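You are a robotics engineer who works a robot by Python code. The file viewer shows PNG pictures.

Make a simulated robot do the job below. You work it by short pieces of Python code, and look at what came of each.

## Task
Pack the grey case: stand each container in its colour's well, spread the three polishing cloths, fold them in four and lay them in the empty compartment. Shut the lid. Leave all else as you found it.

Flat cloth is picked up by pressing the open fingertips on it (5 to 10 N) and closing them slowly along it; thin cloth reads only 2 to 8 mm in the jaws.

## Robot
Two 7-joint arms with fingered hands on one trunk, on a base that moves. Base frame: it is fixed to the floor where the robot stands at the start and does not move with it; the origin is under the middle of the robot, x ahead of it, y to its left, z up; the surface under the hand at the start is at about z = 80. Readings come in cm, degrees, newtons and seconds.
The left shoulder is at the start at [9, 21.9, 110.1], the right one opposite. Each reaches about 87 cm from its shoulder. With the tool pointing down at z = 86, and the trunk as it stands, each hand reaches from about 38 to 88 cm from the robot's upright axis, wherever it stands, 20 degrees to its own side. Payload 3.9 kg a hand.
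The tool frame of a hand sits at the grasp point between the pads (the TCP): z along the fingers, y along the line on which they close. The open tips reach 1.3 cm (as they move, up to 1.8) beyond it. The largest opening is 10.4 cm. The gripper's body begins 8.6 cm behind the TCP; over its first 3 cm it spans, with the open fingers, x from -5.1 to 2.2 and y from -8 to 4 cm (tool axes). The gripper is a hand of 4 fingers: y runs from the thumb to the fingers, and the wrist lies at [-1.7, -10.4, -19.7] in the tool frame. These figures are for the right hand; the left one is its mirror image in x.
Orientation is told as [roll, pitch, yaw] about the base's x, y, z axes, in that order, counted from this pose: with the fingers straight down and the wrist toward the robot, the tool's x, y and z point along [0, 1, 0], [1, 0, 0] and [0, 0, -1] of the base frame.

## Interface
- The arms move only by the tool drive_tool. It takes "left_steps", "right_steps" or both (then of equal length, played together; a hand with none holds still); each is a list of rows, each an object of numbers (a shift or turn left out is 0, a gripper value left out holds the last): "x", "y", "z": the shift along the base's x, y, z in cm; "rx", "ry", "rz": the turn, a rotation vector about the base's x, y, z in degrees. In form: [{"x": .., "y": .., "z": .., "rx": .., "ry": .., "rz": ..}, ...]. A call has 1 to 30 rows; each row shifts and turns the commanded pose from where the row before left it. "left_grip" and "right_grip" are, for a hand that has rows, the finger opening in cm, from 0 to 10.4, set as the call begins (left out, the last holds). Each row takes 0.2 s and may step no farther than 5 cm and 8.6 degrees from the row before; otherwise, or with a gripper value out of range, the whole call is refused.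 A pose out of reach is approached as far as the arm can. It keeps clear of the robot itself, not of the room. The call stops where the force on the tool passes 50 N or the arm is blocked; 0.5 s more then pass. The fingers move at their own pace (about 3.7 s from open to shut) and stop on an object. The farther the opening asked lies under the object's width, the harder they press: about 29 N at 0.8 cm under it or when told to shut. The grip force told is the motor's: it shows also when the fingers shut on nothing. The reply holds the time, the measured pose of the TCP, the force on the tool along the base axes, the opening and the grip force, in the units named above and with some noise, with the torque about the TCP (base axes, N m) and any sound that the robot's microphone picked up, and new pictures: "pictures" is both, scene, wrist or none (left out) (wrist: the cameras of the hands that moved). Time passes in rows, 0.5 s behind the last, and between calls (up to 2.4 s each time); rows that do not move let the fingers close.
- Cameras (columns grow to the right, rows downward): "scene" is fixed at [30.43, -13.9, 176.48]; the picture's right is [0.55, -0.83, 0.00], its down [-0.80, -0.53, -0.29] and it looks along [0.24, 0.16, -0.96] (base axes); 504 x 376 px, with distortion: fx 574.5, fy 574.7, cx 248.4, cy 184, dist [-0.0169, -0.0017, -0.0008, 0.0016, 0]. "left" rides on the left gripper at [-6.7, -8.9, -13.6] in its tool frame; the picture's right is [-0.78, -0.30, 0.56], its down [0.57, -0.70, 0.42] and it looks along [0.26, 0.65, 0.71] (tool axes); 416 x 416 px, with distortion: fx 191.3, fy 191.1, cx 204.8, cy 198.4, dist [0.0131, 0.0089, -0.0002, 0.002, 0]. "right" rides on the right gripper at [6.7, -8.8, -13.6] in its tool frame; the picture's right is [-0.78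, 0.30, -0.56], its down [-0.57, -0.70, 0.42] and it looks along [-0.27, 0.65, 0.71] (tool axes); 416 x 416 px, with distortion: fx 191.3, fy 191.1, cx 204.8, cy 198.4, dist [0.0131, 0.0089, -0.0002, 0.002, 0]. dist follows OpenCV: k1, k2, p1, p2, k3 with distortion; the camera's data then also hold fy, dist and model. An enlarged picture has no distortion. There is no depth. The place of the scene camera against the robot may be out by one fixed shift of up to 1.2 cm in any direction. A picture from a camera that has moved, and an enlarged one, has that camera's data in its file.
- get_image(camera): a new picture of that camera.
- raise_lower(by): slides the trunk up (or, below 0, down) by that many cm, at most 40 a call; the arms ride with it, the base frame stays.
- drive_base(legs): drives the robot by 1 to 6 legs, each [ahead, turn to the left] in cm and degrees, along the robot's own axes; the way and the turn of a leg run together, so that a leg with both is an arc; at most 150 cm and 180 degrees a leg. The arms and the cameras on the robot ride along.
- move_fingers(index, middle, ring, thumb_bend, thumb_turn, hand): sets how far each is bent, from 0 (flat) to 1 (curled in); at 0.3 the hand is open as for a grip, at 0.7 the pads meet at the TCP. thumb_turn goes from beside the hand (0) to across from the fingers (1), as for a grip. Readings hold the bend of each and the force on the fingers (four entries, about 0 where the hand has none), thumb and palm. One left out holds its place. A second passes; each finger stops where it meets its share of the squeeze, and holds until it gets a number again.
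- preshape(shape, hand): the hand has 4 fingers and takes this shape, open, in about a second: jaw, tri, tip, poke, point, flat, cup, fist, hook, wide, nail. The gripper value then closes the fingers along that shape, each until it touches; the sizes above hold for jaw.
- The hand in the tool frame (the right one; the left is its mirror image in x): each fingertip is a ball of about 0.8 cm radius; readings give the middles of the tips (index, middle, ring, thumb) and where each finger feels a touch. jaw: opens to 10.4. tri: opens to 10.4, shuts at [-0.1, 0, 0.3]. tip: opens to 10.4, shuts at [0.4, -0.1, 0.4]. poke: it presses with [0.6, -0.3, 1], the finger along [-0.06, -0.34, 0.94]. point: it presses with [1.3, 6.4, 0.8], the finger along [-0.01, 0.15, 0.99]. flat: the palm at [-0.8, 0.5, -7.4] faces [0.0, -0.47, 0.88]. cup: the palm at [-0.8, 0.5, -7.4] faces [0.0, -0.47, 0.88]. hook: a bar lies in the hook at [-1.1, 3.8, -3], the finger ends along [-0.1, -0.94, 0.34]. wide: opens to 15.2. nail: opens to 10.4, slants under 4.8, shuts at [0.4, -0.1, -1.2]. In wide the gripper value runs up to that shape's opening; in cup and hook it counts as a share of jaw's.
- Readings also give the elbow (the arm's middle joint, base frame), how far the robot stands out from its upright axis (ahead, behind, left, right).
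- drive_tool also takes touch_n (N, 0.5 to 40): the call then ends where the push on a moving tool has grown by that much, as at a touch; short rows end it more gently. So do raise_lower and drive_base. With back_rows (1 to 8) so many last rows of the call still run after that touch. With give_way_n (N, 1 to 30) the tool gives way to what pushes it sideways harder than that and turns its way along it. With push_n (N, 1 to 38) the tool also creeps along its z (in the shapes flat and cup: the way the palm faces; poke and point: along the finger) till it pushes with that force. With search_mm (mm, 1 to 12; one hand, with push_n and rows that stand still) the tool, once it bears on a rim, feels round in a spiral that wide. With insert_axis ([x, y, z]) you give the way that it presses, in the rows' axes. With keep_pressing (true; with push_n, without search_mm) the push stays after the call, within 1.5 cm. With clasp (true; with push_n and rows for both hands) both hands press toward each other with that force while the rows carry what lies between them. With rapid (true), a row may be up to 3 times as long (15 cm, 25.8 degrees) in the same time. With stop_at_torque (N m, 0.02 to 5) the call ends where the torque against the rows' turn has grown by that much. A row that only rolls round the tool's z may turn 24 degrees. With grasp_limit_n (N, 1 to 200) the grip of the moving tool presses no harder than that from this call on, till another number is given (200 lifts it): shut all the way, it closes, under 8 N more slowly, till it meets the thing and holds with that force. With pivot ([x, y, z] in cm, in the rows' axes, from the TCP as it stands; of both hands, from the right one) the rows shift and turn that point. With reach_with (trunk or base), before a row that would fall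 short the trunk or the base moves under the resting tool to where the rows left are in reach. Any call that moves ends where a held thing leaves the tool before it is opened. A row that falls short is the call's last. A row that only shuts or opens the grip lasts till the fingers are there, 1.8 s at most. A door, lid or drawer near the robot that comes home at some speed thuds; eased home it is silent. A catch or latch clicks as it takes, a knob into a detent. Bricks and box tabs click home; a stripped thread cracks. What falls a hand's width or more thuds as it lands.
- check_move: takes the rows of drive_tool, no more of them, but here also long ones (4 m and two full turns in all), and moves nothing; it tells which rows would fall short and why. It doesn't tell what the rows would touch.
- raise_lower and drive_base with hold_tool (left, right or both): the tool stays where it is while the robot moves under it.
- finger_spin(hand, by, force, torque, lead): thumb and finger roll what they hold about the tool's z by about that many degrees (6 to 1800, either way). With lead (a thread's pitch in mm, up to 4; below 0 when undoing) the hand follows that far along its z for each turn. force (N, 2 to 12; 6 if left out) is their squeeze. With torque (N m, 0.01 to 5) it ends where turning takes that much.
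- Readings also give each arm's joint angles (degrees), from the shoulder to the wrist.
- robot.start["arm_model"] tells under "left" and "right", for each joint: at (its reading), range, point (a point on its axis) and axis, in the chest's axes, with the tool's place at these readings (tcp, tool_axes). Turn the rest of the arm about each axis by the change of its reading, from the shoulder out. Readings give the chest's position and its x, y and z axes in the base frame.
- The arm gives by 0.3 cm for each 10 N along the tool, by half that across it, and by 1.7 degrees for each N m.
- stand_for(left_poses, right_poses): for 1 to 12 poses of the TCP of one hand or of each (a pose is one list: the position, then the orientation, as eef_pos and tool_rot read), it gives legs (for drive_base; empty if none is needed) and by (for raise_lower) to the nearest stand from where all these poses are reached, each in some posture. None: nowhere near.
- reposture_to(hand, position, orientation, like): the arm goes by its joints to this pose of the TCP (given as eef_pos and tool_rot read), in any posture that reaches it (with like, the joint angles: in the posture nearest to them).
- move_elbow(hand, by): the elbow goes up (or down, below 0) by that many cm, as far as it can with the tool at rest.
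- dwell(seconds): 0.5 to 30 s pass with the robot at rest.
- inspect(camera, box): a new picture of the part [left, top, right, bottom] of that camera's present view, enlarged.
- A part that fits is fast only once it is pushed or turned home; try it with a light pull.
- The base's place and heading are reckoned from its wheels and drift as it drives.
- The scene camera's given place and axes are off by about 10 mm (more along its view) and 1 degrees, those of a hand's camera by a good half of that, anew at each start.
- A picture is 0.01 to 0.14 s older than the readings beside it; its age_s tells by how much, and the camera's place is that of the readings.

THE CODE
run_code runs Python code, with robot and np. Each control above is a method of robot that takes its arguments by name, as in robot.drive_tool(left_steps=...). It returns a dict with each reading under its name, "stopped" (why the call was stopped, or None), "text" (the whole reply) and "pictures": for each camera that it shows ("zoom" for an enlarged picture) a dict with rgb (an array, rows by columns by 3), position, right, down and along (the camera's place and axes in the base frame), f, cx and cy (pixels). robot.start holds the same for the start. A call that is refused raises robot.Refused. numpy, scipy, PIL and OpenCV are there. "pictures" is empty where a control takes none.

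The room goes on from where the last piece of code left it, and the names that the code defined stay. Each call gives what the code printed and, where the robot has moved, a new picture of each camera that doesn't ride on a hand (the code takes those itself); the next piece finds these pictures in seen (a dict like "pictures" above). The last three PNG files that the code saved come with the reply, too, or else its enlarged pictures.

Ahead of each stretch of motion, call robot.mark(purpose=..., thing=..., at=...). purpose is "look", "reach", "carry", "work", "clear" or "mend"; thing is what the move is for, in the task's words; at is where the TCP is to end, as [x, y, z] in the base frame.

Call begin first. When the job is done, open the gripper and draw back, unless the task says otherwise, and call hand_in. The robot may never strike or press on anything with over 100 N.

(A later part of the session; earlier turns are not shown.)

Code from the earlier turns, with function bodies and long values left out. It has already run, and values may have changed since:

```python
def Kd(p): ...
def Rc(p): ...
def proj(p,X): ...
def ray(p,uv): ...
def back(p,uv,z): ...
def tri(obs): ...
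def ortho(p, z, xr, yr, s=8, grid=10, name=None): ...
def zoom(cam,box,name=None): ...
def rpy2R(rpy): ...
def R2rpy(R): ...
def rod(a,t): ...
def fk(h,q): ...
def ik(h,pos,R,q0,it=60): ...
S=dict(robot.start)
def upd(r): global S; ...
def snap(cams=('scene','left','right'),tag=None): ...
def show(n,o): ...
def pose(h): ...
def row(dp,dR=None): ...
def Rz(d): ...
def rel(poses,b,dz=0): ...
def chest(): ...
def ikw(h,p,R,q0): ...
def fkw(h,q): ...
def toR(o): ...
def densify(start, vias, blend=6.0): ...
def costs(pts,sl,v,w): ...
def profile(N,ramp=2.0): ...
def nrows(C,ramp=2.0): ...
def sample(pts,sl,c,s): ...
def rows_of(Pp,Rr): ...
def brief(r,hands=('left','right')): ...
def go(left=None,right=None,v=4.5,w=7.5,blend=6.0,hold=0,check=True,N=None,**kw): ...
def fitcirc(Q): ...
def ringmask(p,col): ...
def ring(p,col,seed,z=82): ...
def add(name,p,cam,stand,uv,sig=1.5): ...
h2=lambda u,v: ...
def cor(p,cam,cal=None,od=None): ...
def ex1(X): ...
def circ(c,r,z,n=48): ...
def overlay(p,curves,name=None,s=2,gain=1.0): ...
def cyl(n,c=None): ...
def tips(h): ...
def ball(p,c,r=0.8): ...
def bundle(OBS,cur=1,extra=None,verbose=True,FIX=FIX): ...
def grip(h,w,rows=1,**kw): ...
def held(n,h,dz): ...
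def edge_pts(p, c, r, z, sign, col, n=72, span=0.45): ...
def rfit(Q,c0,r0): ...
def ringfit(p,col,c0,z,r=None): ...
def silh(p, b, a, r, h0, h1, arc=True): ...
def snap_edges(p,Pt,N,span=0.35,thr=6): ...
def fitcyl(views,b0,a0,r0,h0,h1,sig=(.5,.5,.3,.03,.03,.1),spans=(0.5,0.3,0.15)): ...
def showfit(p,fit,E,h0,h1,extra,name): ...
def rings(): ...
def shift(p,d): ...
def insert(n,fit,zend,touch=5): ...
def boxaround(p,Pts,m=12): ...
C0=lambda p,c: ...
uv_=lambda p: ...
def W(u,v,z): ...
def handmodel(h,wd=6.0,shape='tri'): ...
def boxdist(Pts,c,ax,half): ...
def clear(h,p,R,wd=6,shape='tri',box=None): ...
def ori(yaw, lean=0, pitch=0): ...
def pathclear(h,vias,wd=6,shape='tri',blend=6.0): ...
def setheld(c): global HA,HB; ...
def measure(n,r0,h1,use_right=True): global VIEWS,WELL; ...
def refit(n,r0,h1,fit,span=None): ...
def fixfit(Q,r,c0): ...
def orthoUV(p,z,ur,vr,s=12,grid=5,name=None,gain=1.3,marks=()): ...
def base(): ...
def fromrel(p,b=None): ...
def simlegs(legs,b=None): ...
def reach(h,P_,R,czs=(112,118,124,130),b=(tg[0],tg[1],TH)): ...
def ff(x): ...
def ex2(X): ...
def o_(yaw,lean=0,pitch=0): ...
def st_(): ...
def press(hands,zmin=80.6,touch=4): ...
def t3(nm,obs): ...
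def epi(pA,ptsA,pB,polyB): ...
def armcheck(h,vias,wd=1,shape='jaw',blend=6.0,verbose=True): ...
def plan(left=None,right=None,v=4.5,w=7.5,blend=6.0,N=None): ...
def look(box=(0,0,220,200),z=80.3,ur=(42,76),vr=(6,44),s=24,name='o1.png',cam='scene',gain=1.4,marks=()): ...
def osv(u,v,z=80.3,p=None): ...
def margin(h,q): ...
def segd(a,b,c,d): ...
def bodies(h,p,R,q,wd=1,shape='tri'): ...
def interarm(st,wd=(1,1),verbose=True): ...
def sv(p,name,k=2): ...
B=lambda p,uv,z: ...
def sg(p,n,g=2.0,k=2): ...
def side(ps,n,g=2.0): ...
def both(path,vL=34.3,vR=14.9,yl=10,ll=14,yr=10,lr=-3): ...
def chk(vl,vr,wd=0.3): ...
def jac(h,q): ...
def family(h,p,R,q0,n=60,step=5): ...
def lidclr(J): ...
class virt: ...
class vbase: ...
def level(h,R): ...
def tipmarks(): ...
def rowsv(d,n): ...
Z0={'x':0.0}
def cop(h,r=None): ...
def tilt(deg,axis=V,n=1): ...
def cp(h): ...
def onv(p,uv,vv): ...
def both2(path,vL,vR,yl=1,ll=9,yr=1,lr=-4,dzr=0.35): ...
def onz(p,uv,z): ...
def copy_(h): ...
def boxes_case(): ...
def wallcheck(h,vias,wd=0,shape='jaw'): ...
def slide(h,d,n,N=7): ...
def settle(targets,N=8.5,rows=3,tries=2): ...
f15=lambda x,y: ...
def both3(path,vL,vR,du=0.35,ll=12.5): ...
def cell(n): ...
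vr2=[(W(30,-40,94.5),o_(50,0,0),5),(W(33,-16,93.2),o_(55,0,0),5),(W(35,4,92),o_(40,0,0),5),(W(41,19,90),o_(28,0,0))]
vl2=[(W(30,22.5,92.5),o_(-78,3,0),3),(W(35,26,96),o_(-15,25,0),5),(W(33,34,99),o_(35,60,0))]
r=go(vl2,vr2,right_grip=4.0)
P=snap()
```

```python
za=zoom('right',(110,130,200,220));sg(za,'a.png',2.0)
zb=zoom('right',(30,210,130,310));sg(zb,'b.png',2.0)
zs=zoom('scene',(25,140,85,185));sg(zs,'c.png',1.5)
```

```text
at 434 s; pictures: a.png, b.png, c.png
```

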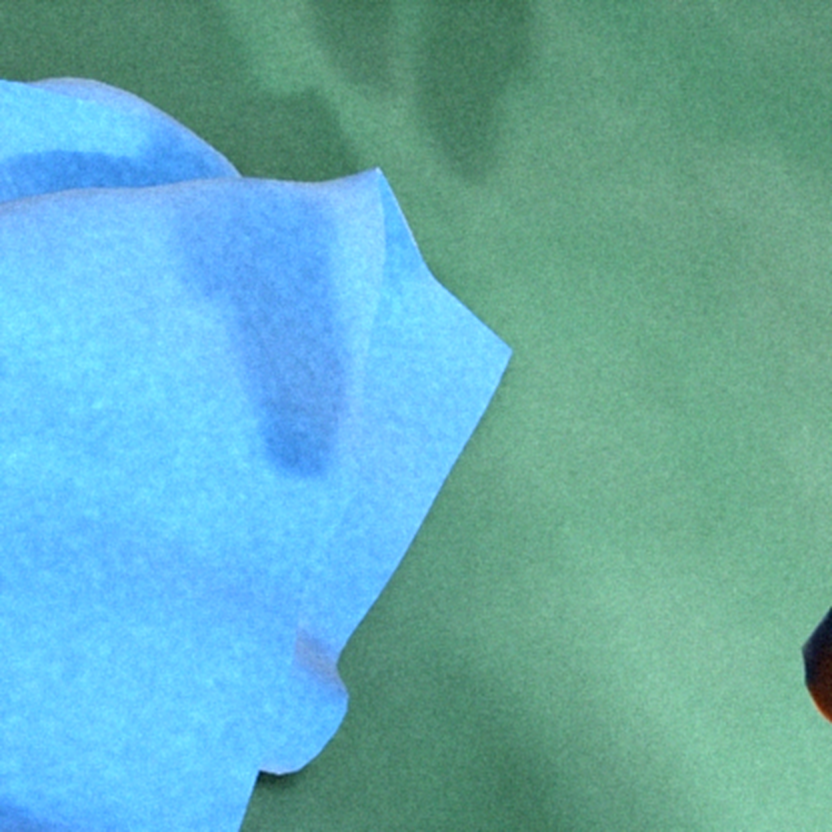

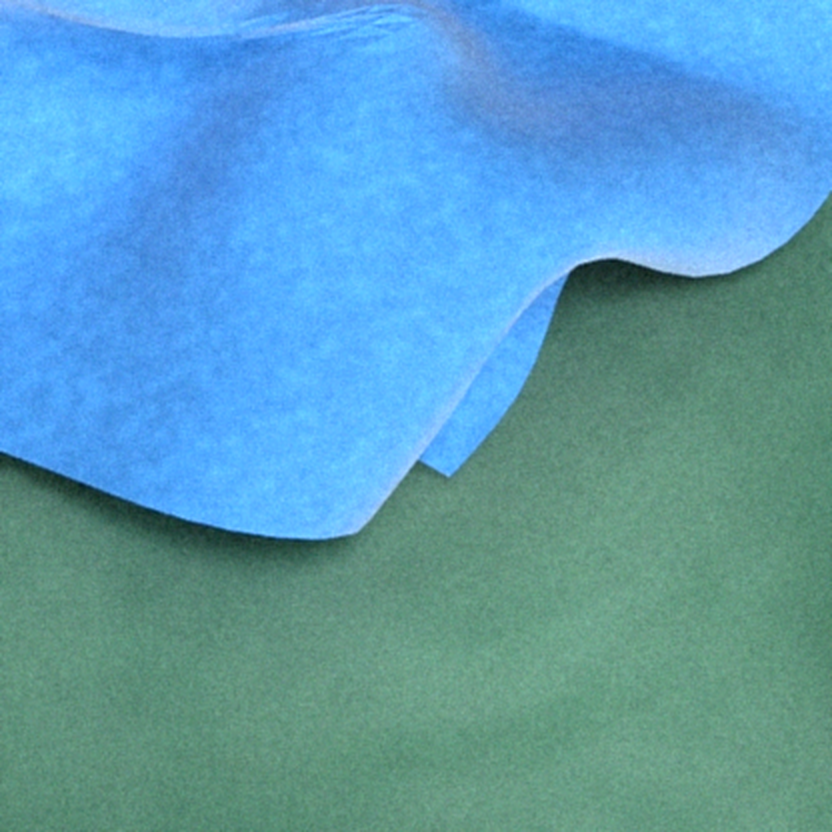

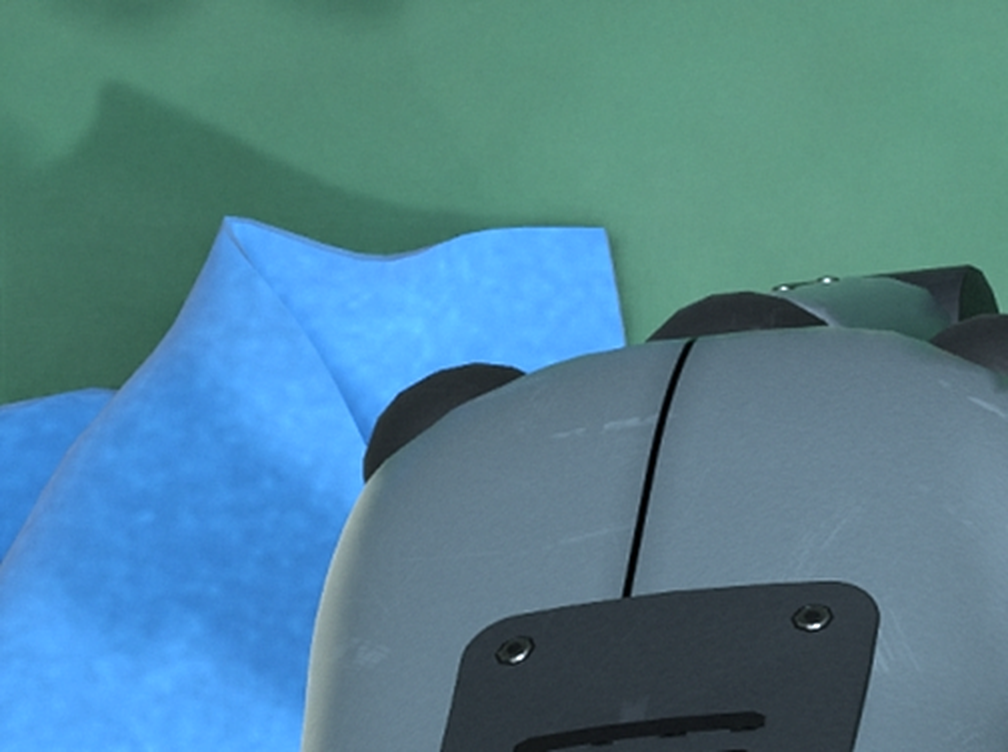

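```python
ca=cor(za,'right');cs=cor(zs,'scene')
print('corner',onz(ca,h2(512,352),80.3),'Ea',onz(ca,h2(338,662),80.3),'Eb',onz(ca,h2(432,277),80.4))
t3('apex',[(ca,h2(379,168)),(cs,h2(228,216))]);t3('corner',[(ca,h2(512,352)),(cs,h2(605,228))])
print('top edge',[onz(ca,h2(*p),81.2) for p in ((380,300),(345,450),(300,620))])
print(S['right_fingertips'],level('right',o_(30,0,0.4)))
```

```text
corner [46.8, 25.8, 80.3] Ea [41.0, 21.8, 80.3] Eb [46.1, 27.5, 80.4]
apex [45.4  28.64 81.51] [0.38 0.38]
corner [47.31 25.79 79.55] [0.35 0.35]
top edge [[44.4, 26.9, 81.2], [42.4, 24.7, 81.2], [40.4, 22.4, 81.2]]
[[0.9, 2.73, 0.36], [-1.09, 2.63, 0.39], [-3.01, -0.67, -5.4], [-0.03, -2.78, 0.32]] [[1.92, 2.15, -0.34], [2.82, 0.37, -0.37], [0.89, -2.96, 5.4], [-2.39, -1.41, -0.34]]
at 434 s; pictures: none, as the robot has not moved
```

```python
RC=o_(36,0,0.3)
vr=[(W(43.2,23,86),RC,3),(W(44.0,24.7,83.0),RC)]
chk(None,vr,2.6)
r=go(right=vr,v=2.5,right_grip=2.6,hold=1);st_()
za=zoom('right',(140,170,250,280));ca=cor(za,'right')
tp=tips('right')[[0,1,3]]
overlay(ca,[circ(t,0.8,80.3) for t in tp],'a.png',gain=2.2)
print([uv_(t).round(2).tolist() for t in tp])
```

```text
right {'table': (1.8, [44.0, 25.0, 83.0])} ikerr 0.03 q [77, 25, -114, 81, 30, -40, 101] elbow [ 33. -11. 123.]
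rows 5 interarm 5.1
every row is in reach
t 435.8 stopped: None
  right [38.97, 32.11, 82.93] [-0.1, -0.3, 46.5] F [0.0, -0.4, 0.2] w 2.58 g 0.0 ff [0.0, 0.0, 0.1, 0.0, 0.0, 0.0] q [77, 25, -113, 81, 30, -40, 101]
  > right joints allow a turn about the tool's z of: [70.0, -90.0]
  > stops so far: 2
L [32.95 34.01 99.04] elbow [-20.89  43.79 109.9 ] | R [44.04 24.7  82.93] elbow [ 32.98 -11.51 122.4 ] chest 128.0
[[45.1, 26.64, 82.55], [46.32, 25.03, 82.51], [42.27, 23.39, 82.66]]
at 436 s; pictures: scene, a.png
```

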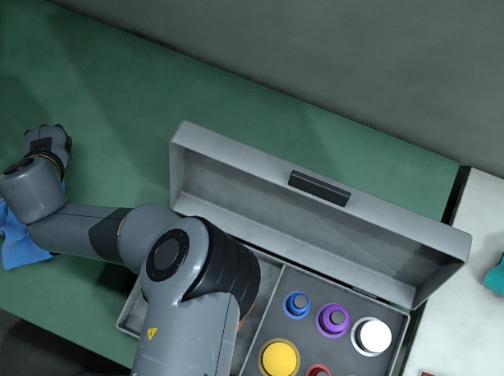

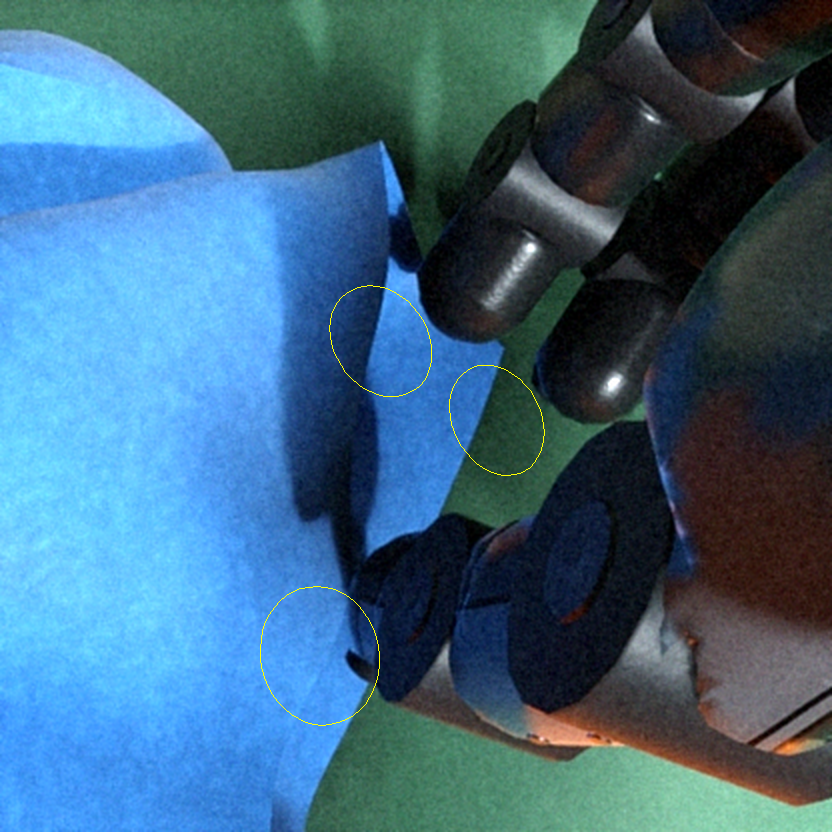

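```python
robot.mark(purpose='mend',thing='blue cloth',at=W(44.35,24.7,81.6).round(1).tolist())
r=settle({'right':(W(44.35,24.7,82.0),RC)},N=8.5)
za=zoom('right',(140,170,250,280));sg(za,'a.png',2.2)
```

```text
stopped None
{'right': ([9.2, -0.2], -0.25, [0.5, -0.4, 46.1], [44.27, 24.82, 81.89])}
at 437 s; pictures: scene, a.png
```

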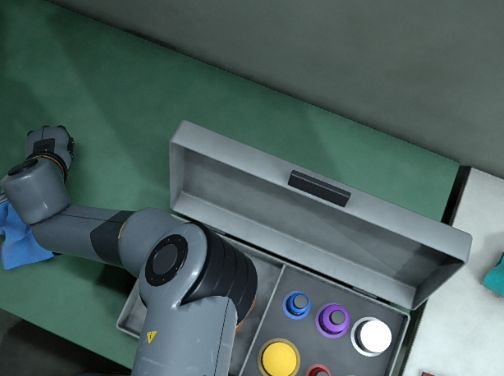

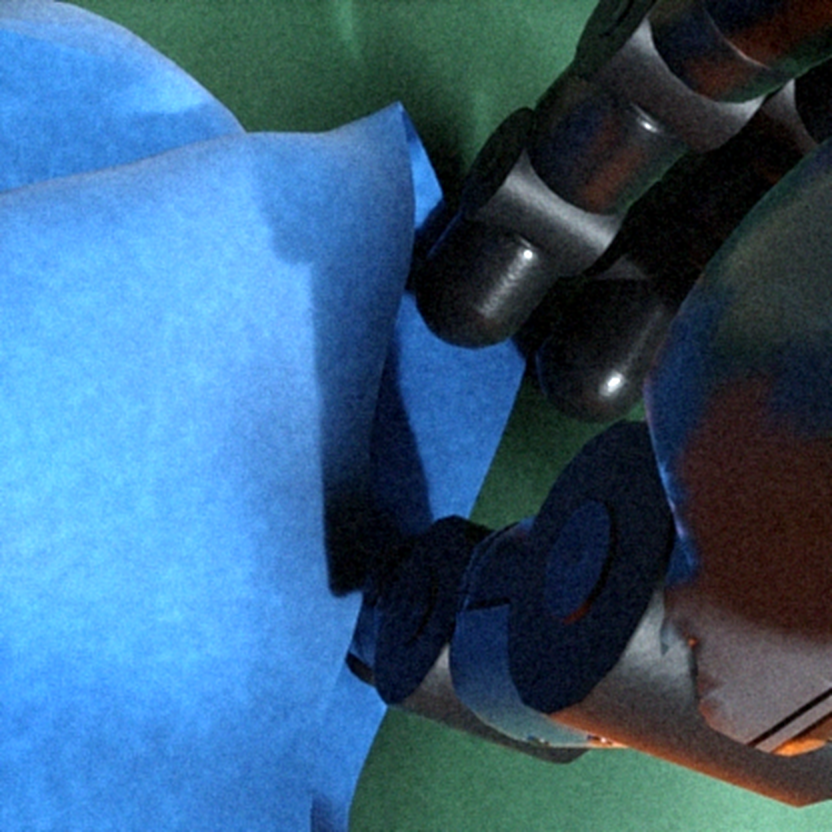

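```python
r=upd(robot.drive_tool(right_steps=[Z0]*6,right_grip=0,push_n=8.5));brief(r,['right']);print(S['right_fingertips'])
za=zoom('right',(140,170,250,280));sg(za,'a.png',2.2)
u0,v0,z0=uv_(pose('right')[0])
r=go(right=[(W(u0,v0-0.5,86.5),RC)],v=1.2)
zb=zoom('right',(100,150,260,310));sg(zb,'b.png',2.0)
zc=zoom('left',(200,230,330,360));sg(zc,'c.png',2.0)
```

```text
t 441.3 stopped: None
  right [39.13, 32.29, 81.82] [0.6, -0.7, 46.0] F [-0.7, -1.1, 7.7] w 0.0 g 28.5 ff [0.0, 0.0, 0.0, 0.0, 0.1, 0.1] q [74, 24, -112, 79, 28, -39, 101]
  > right joints allow a turn about the tool's z of: [60.0, -80.0]
  > stops so far: 2
[[0.81, 0.96, 0.34], [-1.08, -0.18, 0.28], [-3.0, -0.55, -6.38], [-0.09, -0.42, 0.22]]
t 442.8 stopped: None
  right [39.34, 31.66, 86.0] [-0.3, 0.1, 46.1] F [0.1, -0.6, -0.7] w 0.0 g 29.0 ff [0.0, 0.1, 0.0, 0.0, 0.1, 0.0] q [80, 29, -112, 87, 33, -42, 99]
  > right joints allow a turn about the tool's z of: [90.0, -90.0]
  > stops so far: 2
at 443 s; pictures: scene, a.png, b.png, c.png
```

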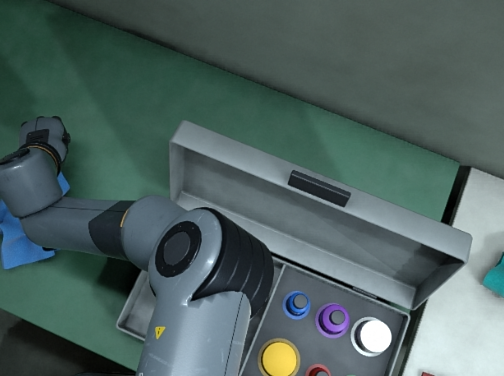

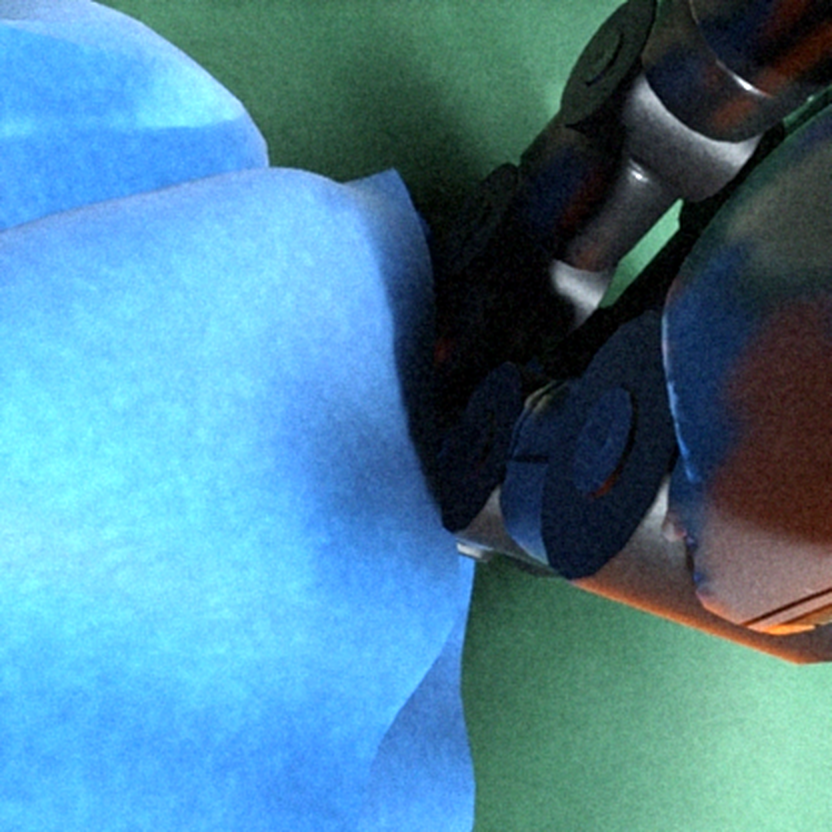

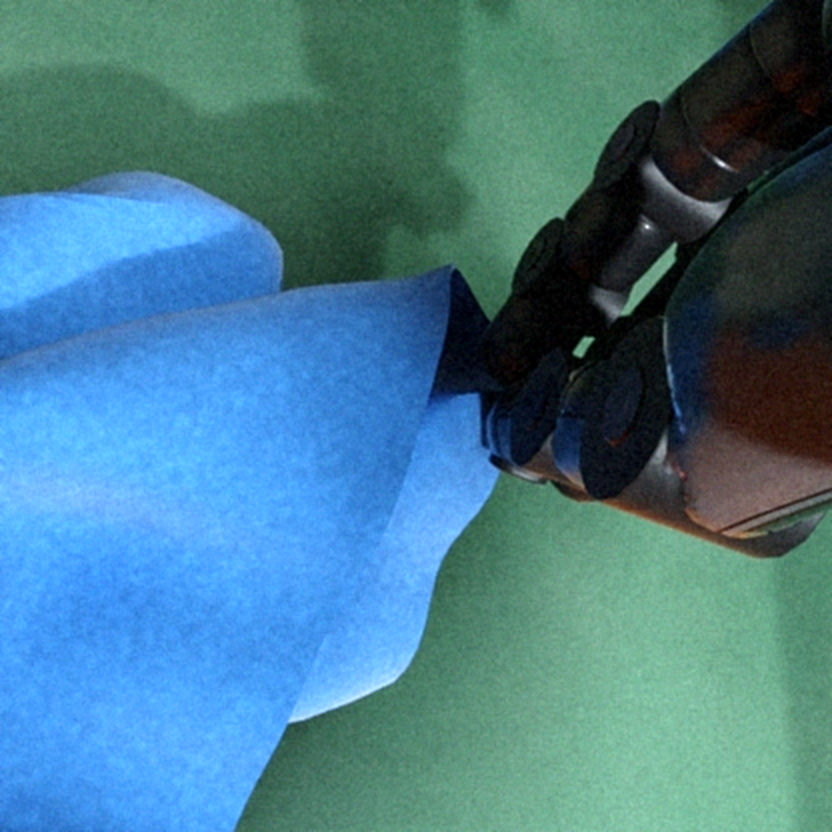

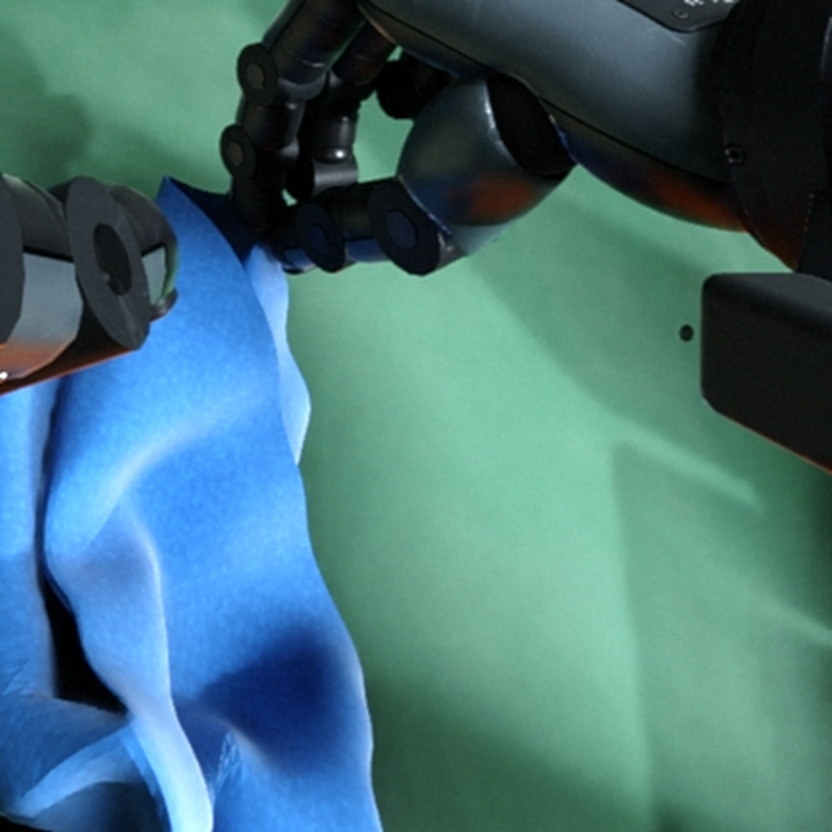

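```python
for P,R in ((W(44,19,118),o_(30,0,0)),(W(44,19,118),o_(30,0,20)),(W(44,19,118),o_(25,-20,10)),(W(46,17,118),o_(25,0,15))):
    vr=[(W(44,22,98),o_(33,0,0),4),(P,R)]
    chk(None,vr,0.3)
```

```text
right {'table': (4.7, [44.0, 24.0, 86.0])} ikerr 0.02 q [111, 56, -99, 117, 71, -59, 82] elbow [ 31. -22. 143.]
rows 9 interarm 5.6
every row is in reach
right {'table': (4.7, [44.0, 24.0, 86.0])} ikerr 0.03 q [105, 61, -103, 127, 37, -61, 102] elbow [ 32. -24. 141.]
rows 9 interarm 5.6
every row is in reach
right {'table': (4.7, [44.0, 24.0, 86.0])} ikerr 0.02 q [100, 67, -98, 125, 47, -46, 103] elbow [ 31. -28. 139.]
rows 9 interarm 5.6
every row is in reach
right {'table': (4.7, [44.0, 24.0, 86.0])} ikerr 0.03 q [107, 62, -103, 124, 46, -61, 99] elbow [ 31. -25. 141.]
rows 9 interarm 5.6
every row is in reach
at 443 s; pictures: scene
```

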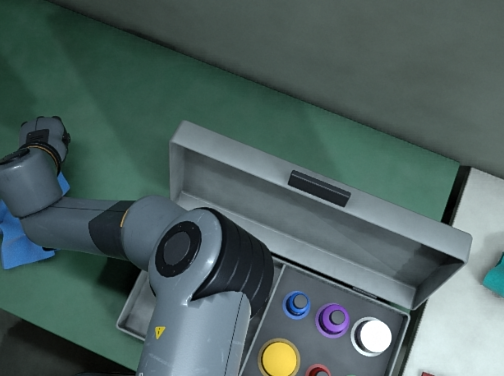

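```python
vr=[(W(44,22,98),o_(33,0,0),4),(W(44,19,118),o_(30,0,5))]
robot.mark(purpose='mend',thing='blue cloth',at=vr[-1][0].round(1).tolist())
r=go(right=vr,v=2.4,hold=4);st_()
P=snap();sg(P['left'],'a.png',1.7);sg(P['right'],'b.png',1.7)
zs=zoom('scene',(0,60,150,210));sg(zs,'c.png',1.5)
```

```text
t 446.9 stopped: None
  right [39.95, 26.5, 118.05] [-0.3, -5.1, 40.4] F [0.3, 0.0, 0.0] w 0.0 g 29.0 ff [0.0, 0.0, 0.1, 0.0, 0.0, 0.0] q [110, 59, -99, 120, 64, -60, 86]
  > right joints allow a turn about the tool's z of: [130.0, -220.0]
  > stops so far: 2
L [32.94 34.04 99.04] elbow [-20.9   43.79 109.9 ] | R [ 44.01  19.01 118.05] elbow [ 30.92 -22.93 143.19] chest 128.0
at 449 s; pictures: scene, a.png, b.png, c.png
```

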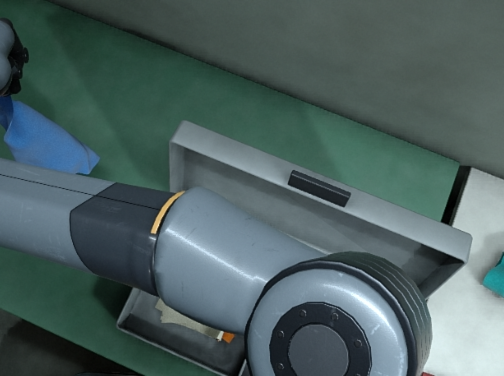

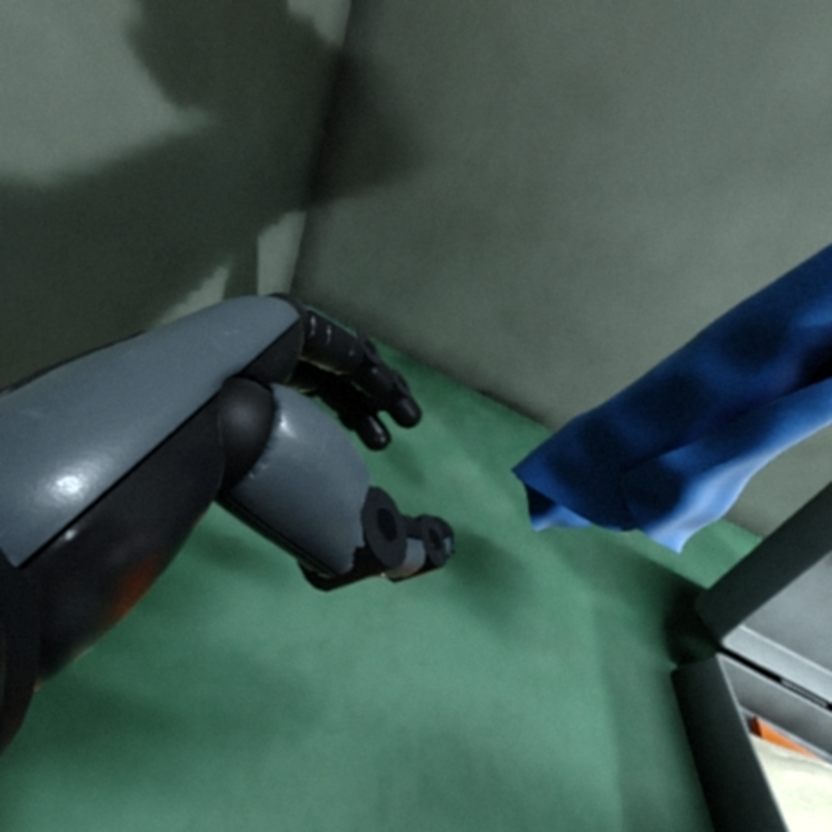

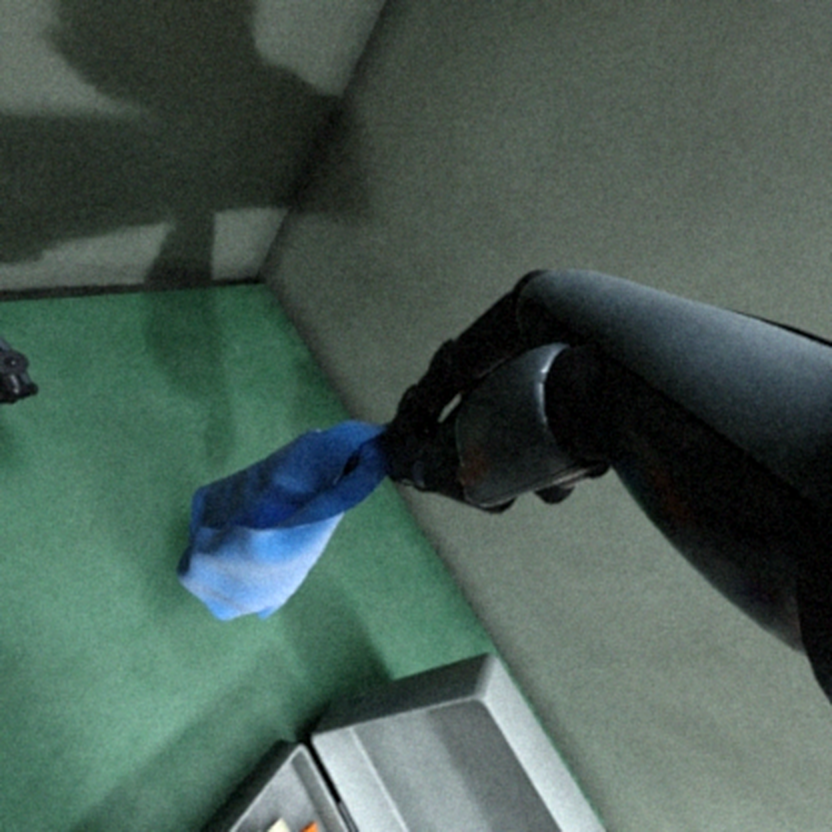

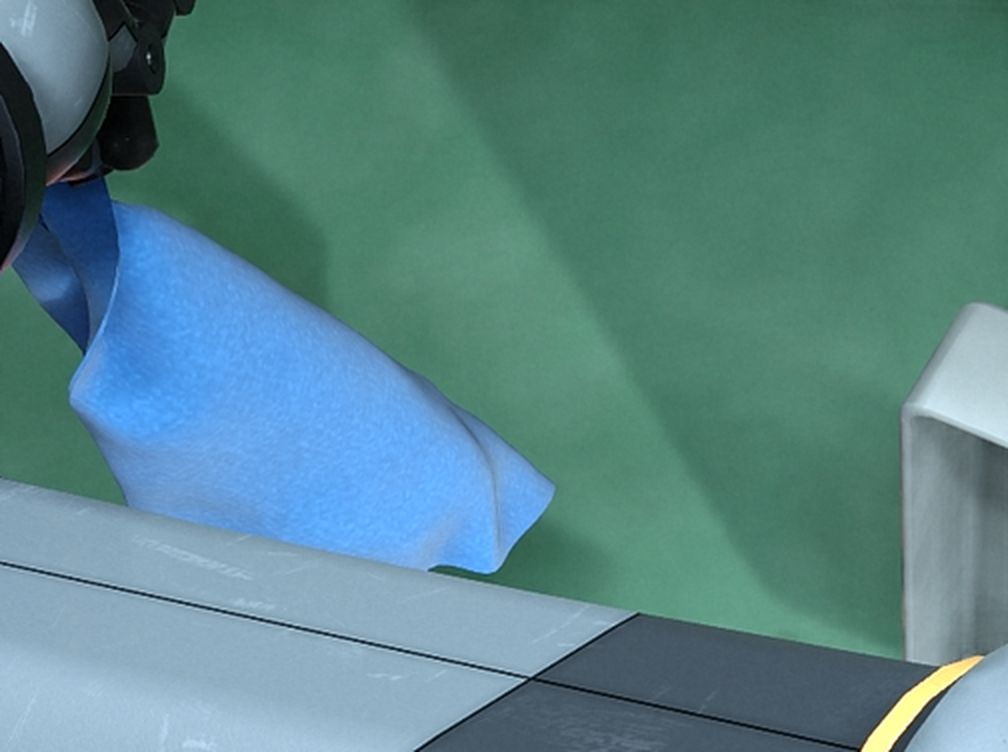

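```python
zl=zoom('left',(245,130,416,301));sg(zl,'a.png',2.6);cl=cor(zl,'left')
zr=zoom('right',(80,195,200,315));sg(zr,'b.png',2.0);cr=cor(zr,'right');cs=cor(zs,'scene')
zl2=zoom('left',(250,200,350,300));sg(zl2,'c.png',3.0);cl2=cor(zl2,'left')
```

```text
at 450 s; pictures: a.png, b.png, c.png
```

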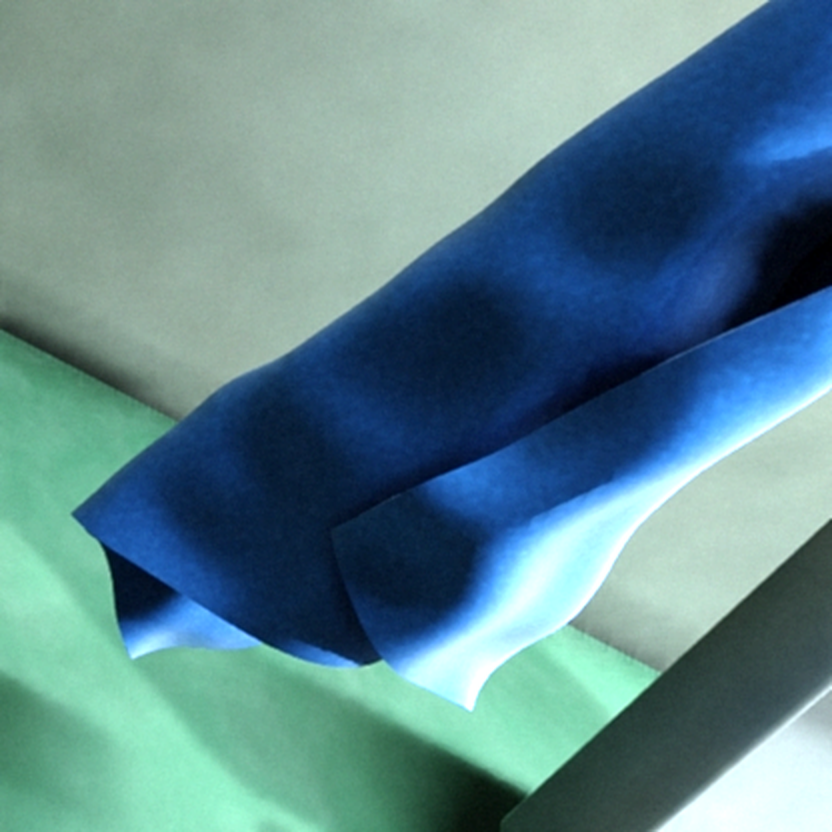

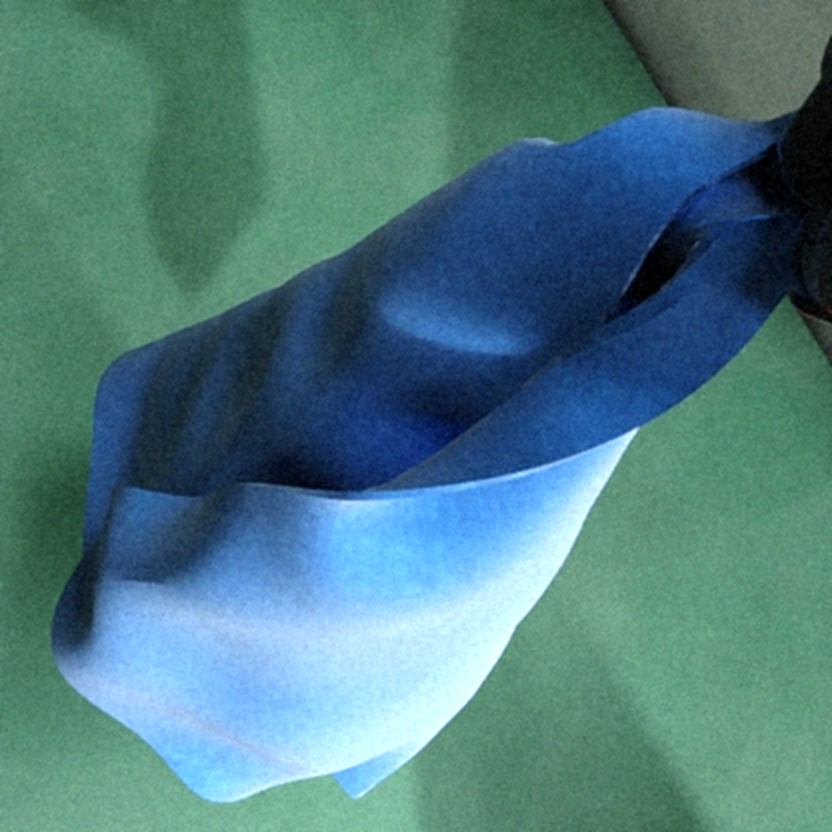

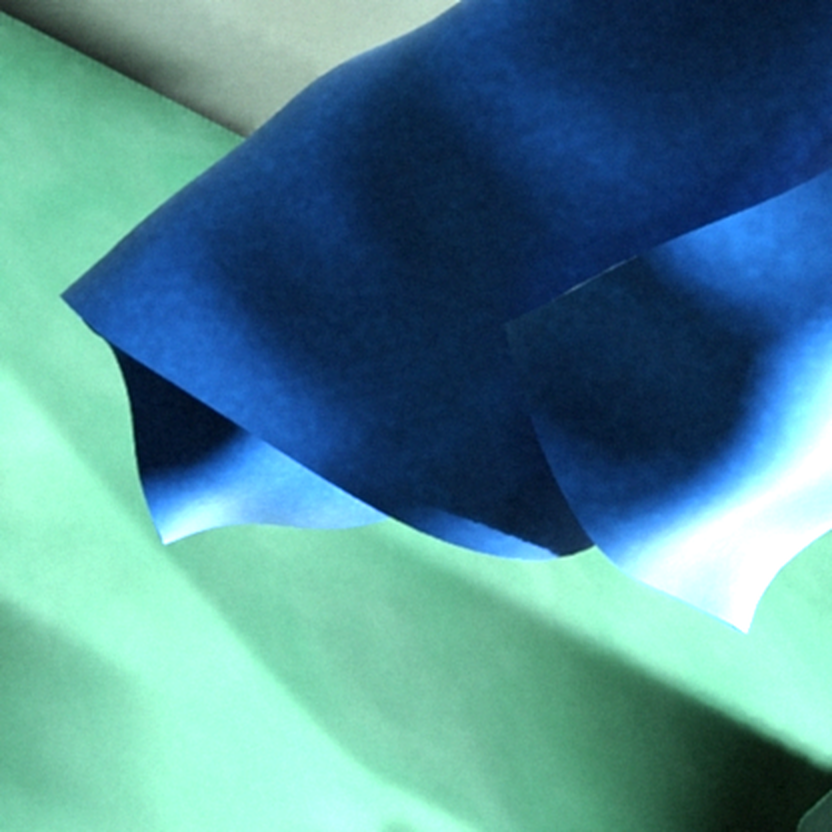

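```python
C=t3('corner',[(cl,h2(332,530)),(cr,h2(122,488))])
print(C, np.linalg.norm(np.array(C)-pose('right')[0]))
print('long edge');ea=epi(cl,[(360,515),(400,495),(460,467),(520,440),(600,393),(680,355),(750,323),(820,290)],cr,[(122,488),(200,497),(240,483),(290,487),(350,493),(420,489),(500,477),(570,458),(635,430)])
print('short edge');eb=epi(cl,[(340,570),(355,615),(383,660),(430,690),(472,711)],cr,[(122,488),(110,540),(98,590),(92,640),(70,680),(150,740),(205,797),(240,801)])
```

```text
corner [40.15 22.37 99.86] [0.28 0.28]
[35.55222402 29.12811756 99.86239751] 18.895404729441548
long edge
    (360, 515) [ 39.95  22.31 100.69] 0.24
    (400, 495) [ 39.69  22.22 101.78] 0.2
    (460, 467) [ 39.32  22.08 103.24] 0.17
    (520, 440) [ 38.99  21.95 104.53] 0.15
    (600, 393) [ 38.62  21.86 106.2 ] 0.04
    (680, 355) [ 38.28  21.73 107.56] 0.01
    (750, 323) [ 38.2   21.47 108.58] 0.0
    (820, 290) [ 38.56  20.9  109.48] 0.0
short edge
    (340, 570) [39.64 21.45 99.09] 0.0
    (355, 615) [39.19 20.58 98.43] 0.01
    (383, 660) [38.72 19.51 97.97] 0.0
    (430, 690) [39.64 17.17 97.11] 0.0
    (472, 711) [39.54 16.4  97.39] 0.23
at 450 s; pictures: none, as the robot has not moved
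```

```python
print('inner lower edge');ei=epi(cl,[(73,514),(130,560),(180,595),(260,645),(340,667),(380,661)],cr,[(200,325),(115,360),(97,390),(92,480),(85,555),(62,600),(52,630),(56,665),(85,695)])
t3('tip low',[(cl,h2(133,658)),(cr,h2(357,797))]);t3('tip low',[(cl,h2(133,658)),(cs,h2(555,487))]);t3('lobe',[(cl,h2(472,711)),(cr,h2(220,801))])
print('silhouette');es=epi(cl,[(230,382),(330,325),(440,245),(550,152),(660,75)],cr,[(97,390),(115,360),(200,325),(330,258),(430,197),(525,140),(600,127),(655,107)])
print(uv_(cl['position']),uv_(cr['position']))
```

```text
inner lower edge
    (73, 514) [42.9  25.94 94.1 ] 0.0
    (130, 560) [41.66 24.28 94.57] 0.01
    (180, 595) [40.86 22.95 94.97] 0.0
    (260, 645) [39.34 21.38 96.02] 0.0
    (340, 667) [38.7  20.06 97.16] 0.0
    (380, 661) [38.65 19.61 97.95] 0.0
tip low [48.01 14.62 83.13] [2.53 2.53]
tip low [48.59 17.08 84.05] [0.17 0.17]
lobe [39.78 16.14 97.21] [0.23 0.23]
silhouette
    (230, 382) [ 43.69  24.87 100.1 ] 0.01
    (330, 325) [ 43.02  24.33 103.12] 0.0
    (440, 245) [ 43.    23.83 106.04] 0.01
    (550, 152) [ 43.24  23.47 108.73] 0.01
    (660, 75) [ 43.01  23.15 110.87] 0.01
[ 20.92  35.75 111.76] [ 32.22  19.28 130.11]
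at 450 s; pictures: none, as the robot has not moved
```

```python
for yw,ln in ((-5,75),(5,72),(15,72),(0,60)):
    Rl=o_(yw,ln,0);zt=Rl[:,2]
    g1=W(38.5,21.8,106.5)+1.6*zt;g2=W(39.7,22.0,101.5)+1.3*zt
    vl=[(g1-6*zt,Rl,2),(g1,Rl,1),(g2,Rl)]
    print(yw,ln,uv_(g1),uv_(g2));chk(vl,None,2)
```

```text
-5 75 [ 38.37  20.26 106.09] [ 39.59  20.75 101.16]
left {'side_hand': (6.5, [38.0, 26.0, 107.0]), 'side_elbow': (0.2, [35.0, 31.0, 102.0])} ikerr 0.02 q [27, 45, -33, 95, 121, -45, 8] elbow [ -4.  45. 110.]
rows 10 interarm 8.5
every row is in reach
5 72 [ 38.63  20.28 106.01] [ 39.81  20.77 101.1 ]
left {'side_elbow': (0.4, [36.0, 29.0, 104.0])} ikerr 0.01 q [25, 52, -38, 106, 112, -28, 20] elbow [ -6.  47. 112.]
rows 9 interarm 8.8
every row is in reach
15 72 [ 38.89  20.33 106.01] [ 40.02  20.81 101.1 ]
left {'side_elbow': (0.8, [37.0, 27.0, 107.0])} ikerr 0.03 q [25, 57, -50, 114, 77, -8, 56] elbow [ -7.  48. 114.]
rows 8 interarm 9.2
every row is in reach
0 60 [ 38.5   20.41 105.7 ] [ 39.7   20.87 100.85]
left {'side_elbow': (0.2, [36.0, 29.0, 105.0])} ikerr 0.02 q [32, 55, -44, 108, 101, -31, 27] elbow [ -4.  48. 115.]
rows 9 interarm 7.8
every row is in reach
at 450 s; pictures: scene
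```

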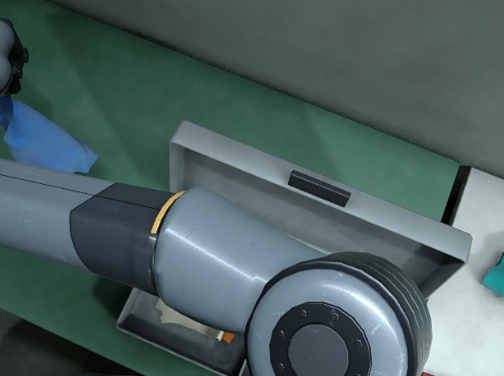

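```python
Rl=o_(0,72,0);zt=Rl[:,2];DV=-3.0
vl=[(W(38.5,21.8+DV,106.3)-4.2*zt,Rl)];vr=[(W(44,19+DV,118),pose('right')[1])]
chk(vl,vr,2)
robot.mark(purpose='mend',thing='blue cloth',at=W(39.7,20.8+DV,101.1).round(1).tolist())
r=go(vl,vr,v=2.5,w=6,left_grip=2.0,hold=5);st_()
zl=zoom('left',(170,130,340,300));cl=cor(zl,'left');zr=zoom('right',(60,180,200,320));cr=cor(zr,'right')
tp=tips('left')[[0,1,3]]+5.8*zt
overlay(cl,[ball(cl,c) for c in tp],'a.png',gain=2.6);overlay(cr,[ball(cr,c) for c in tp],'b.png',gain=2.0)
```

```text
left {'side_elbow': (0.4, [36.0, 28.0, 104.0])} ikerr 0.03 q [26, 58, -32, 110, 118, -35, 22] elbow [ -7.  49. 115.]
right {} ikerr 0.0 q [110, 65, -99, 125, 64, -59, 85] elbow [ 30. -26. 143.]
rows 7 interarm 9.5
every row is in reach
t 452.9 stopped: None
  left [33.88, 29.29, 107.64] [-72.0, 0.1, 10.2] F [-0.4, -0.3, -1.1] w 1.94 g 0.2 ff [0.0, 0.0, 0.0, 0.0, 0.1, 0.1] q [26, 55, -30, 109, 116, -38, 23]
  right [40.48, 23.63, 117.96] [-0.3, -5.1, 40.4] F [0.0, -0.2, -0.4] w 0.0 g 29.6 ff [0.1, 0.0, 0.0, 0.0, 0.0, 0.0] q [110, 65, -99, 125, 63, -59, 85]
  > left joints allow a turn about the tool's z of: [110.0, -160.0]
  > right joints allow a turn about the tool's z of: [130.0, -220.0]
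  > stops so far: 2
L [ 38.53  22.83 107.64] elbow [ -6.56  48.23 113.8 ] | R [ 44.02  16.09 117.96] elbow [ 30.2  -25.86 142.9 ] chest 127.9
at 453 s; pictures: scene, a.png, b.png
```

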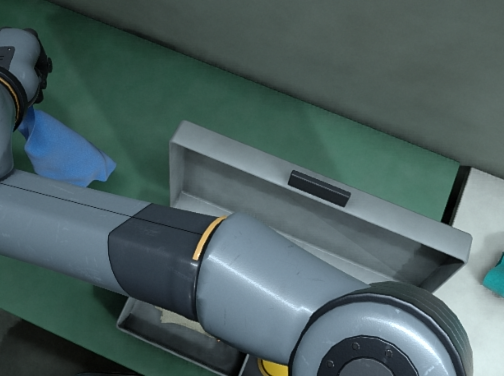

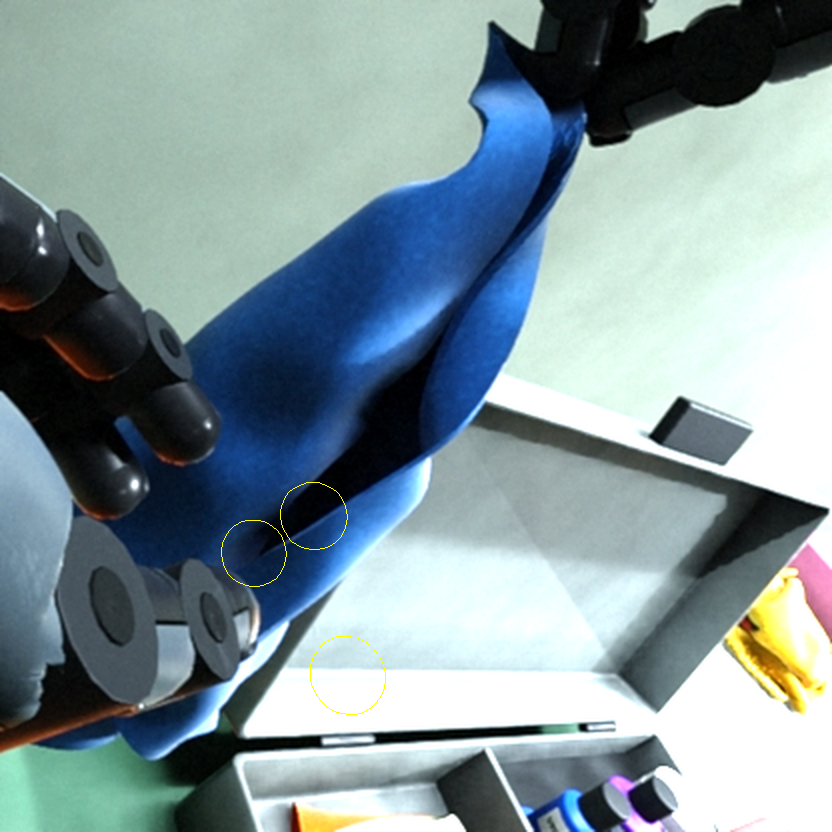

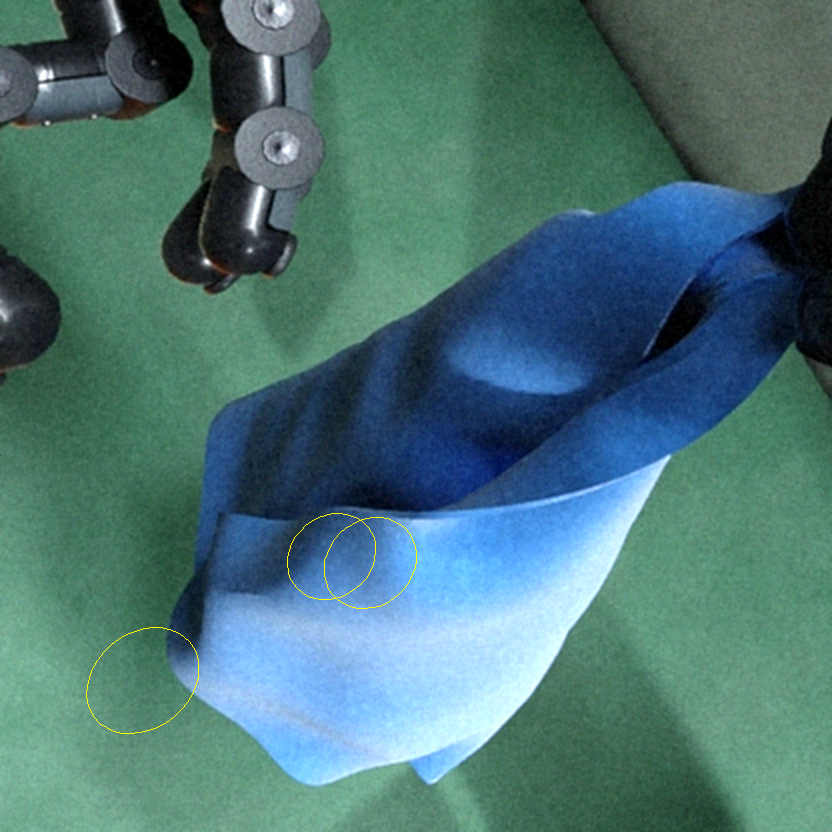

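```python
ea=epi(cl,[(272,548),(305,526),(340,505),(385,480),(425,457),(470,418)],cr,[(222,513),(295,520),(330,507),(420,511),(500,505),(600,485),(668,457)])
print([uv_(t).round(1).tolist() for t in tips('left')])
print(uv_(cl['position']))
```

```text
(272, 548) [ 39.43  18.26 106.16] 0.01
    (305, 526) [ 39.43  18.02 107.07] 0.0
    (340, 505) [ 39.29  17.91 108.09] 0.0
    (385, 480) [ 39.09  17.79 109.3 ] 0.0
    (425, 457) [ 38.95  17.65 110.31] 0.01
    (470, 418) [ 39.26  17.11 111.37] 0.0
[[40.3, 22.2, 108.2], [40.4, 22.7, 106.5], [37.8, 28.8, 106.4], [36.6, 22.6, 107.6]]
[ 29.69  33.57 118.42]
at 453 s; pictures: none, as the robot has not moved
```

```python
vl=[(W(39.2,20.5,108.0),Rl,1.5),(W(39.1,16.7,106.8),Rl)]
chk(vl,None,2)
r=go(vl,v=1.4,hold=1);st_()
zl=zoom('left',(150,150,300,300));cl=cor(zl,'left');zr=zoom('right',(60,180,200,320));cr=cor(zr,'right')
sg(zl,'a.png',2.6);sg(zr,'b.png',2.0)
```

```text
left {'side_elbow': (3.3, [39.0, 23.0, 108.0])} ikerr 0.01 q [30, 53, -39, 113, 106, -29, 32] elbow [ -5.  48. 114.]
rows 2 interarm 7.3
every row is in reach
t 455.6 stopped: None
  left [35.6, 23.34, 106.78] [-72.0, 0.1, 10.1] F [-0.6, -0.1, -0.9] w 1.94 g 0.1 ff [0.1, 0.0, 0.0, 0.0, 0.0, 0.0] q [30, 54, -40, 113, 106, -29, 32]
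  > left joints allow a turn about the tool's z of: [120.0, -180.0]
  > stops so far: 2
L [ 39.17  16.67 106.78] elbow [ -4.42  47.76 113.71] | R [ 44.01  16.08 117.94] elbow [ 30.2  -25.86 142.9 ] chest 127.9
at 456 s; pictures: scene, a.png, b.png
```

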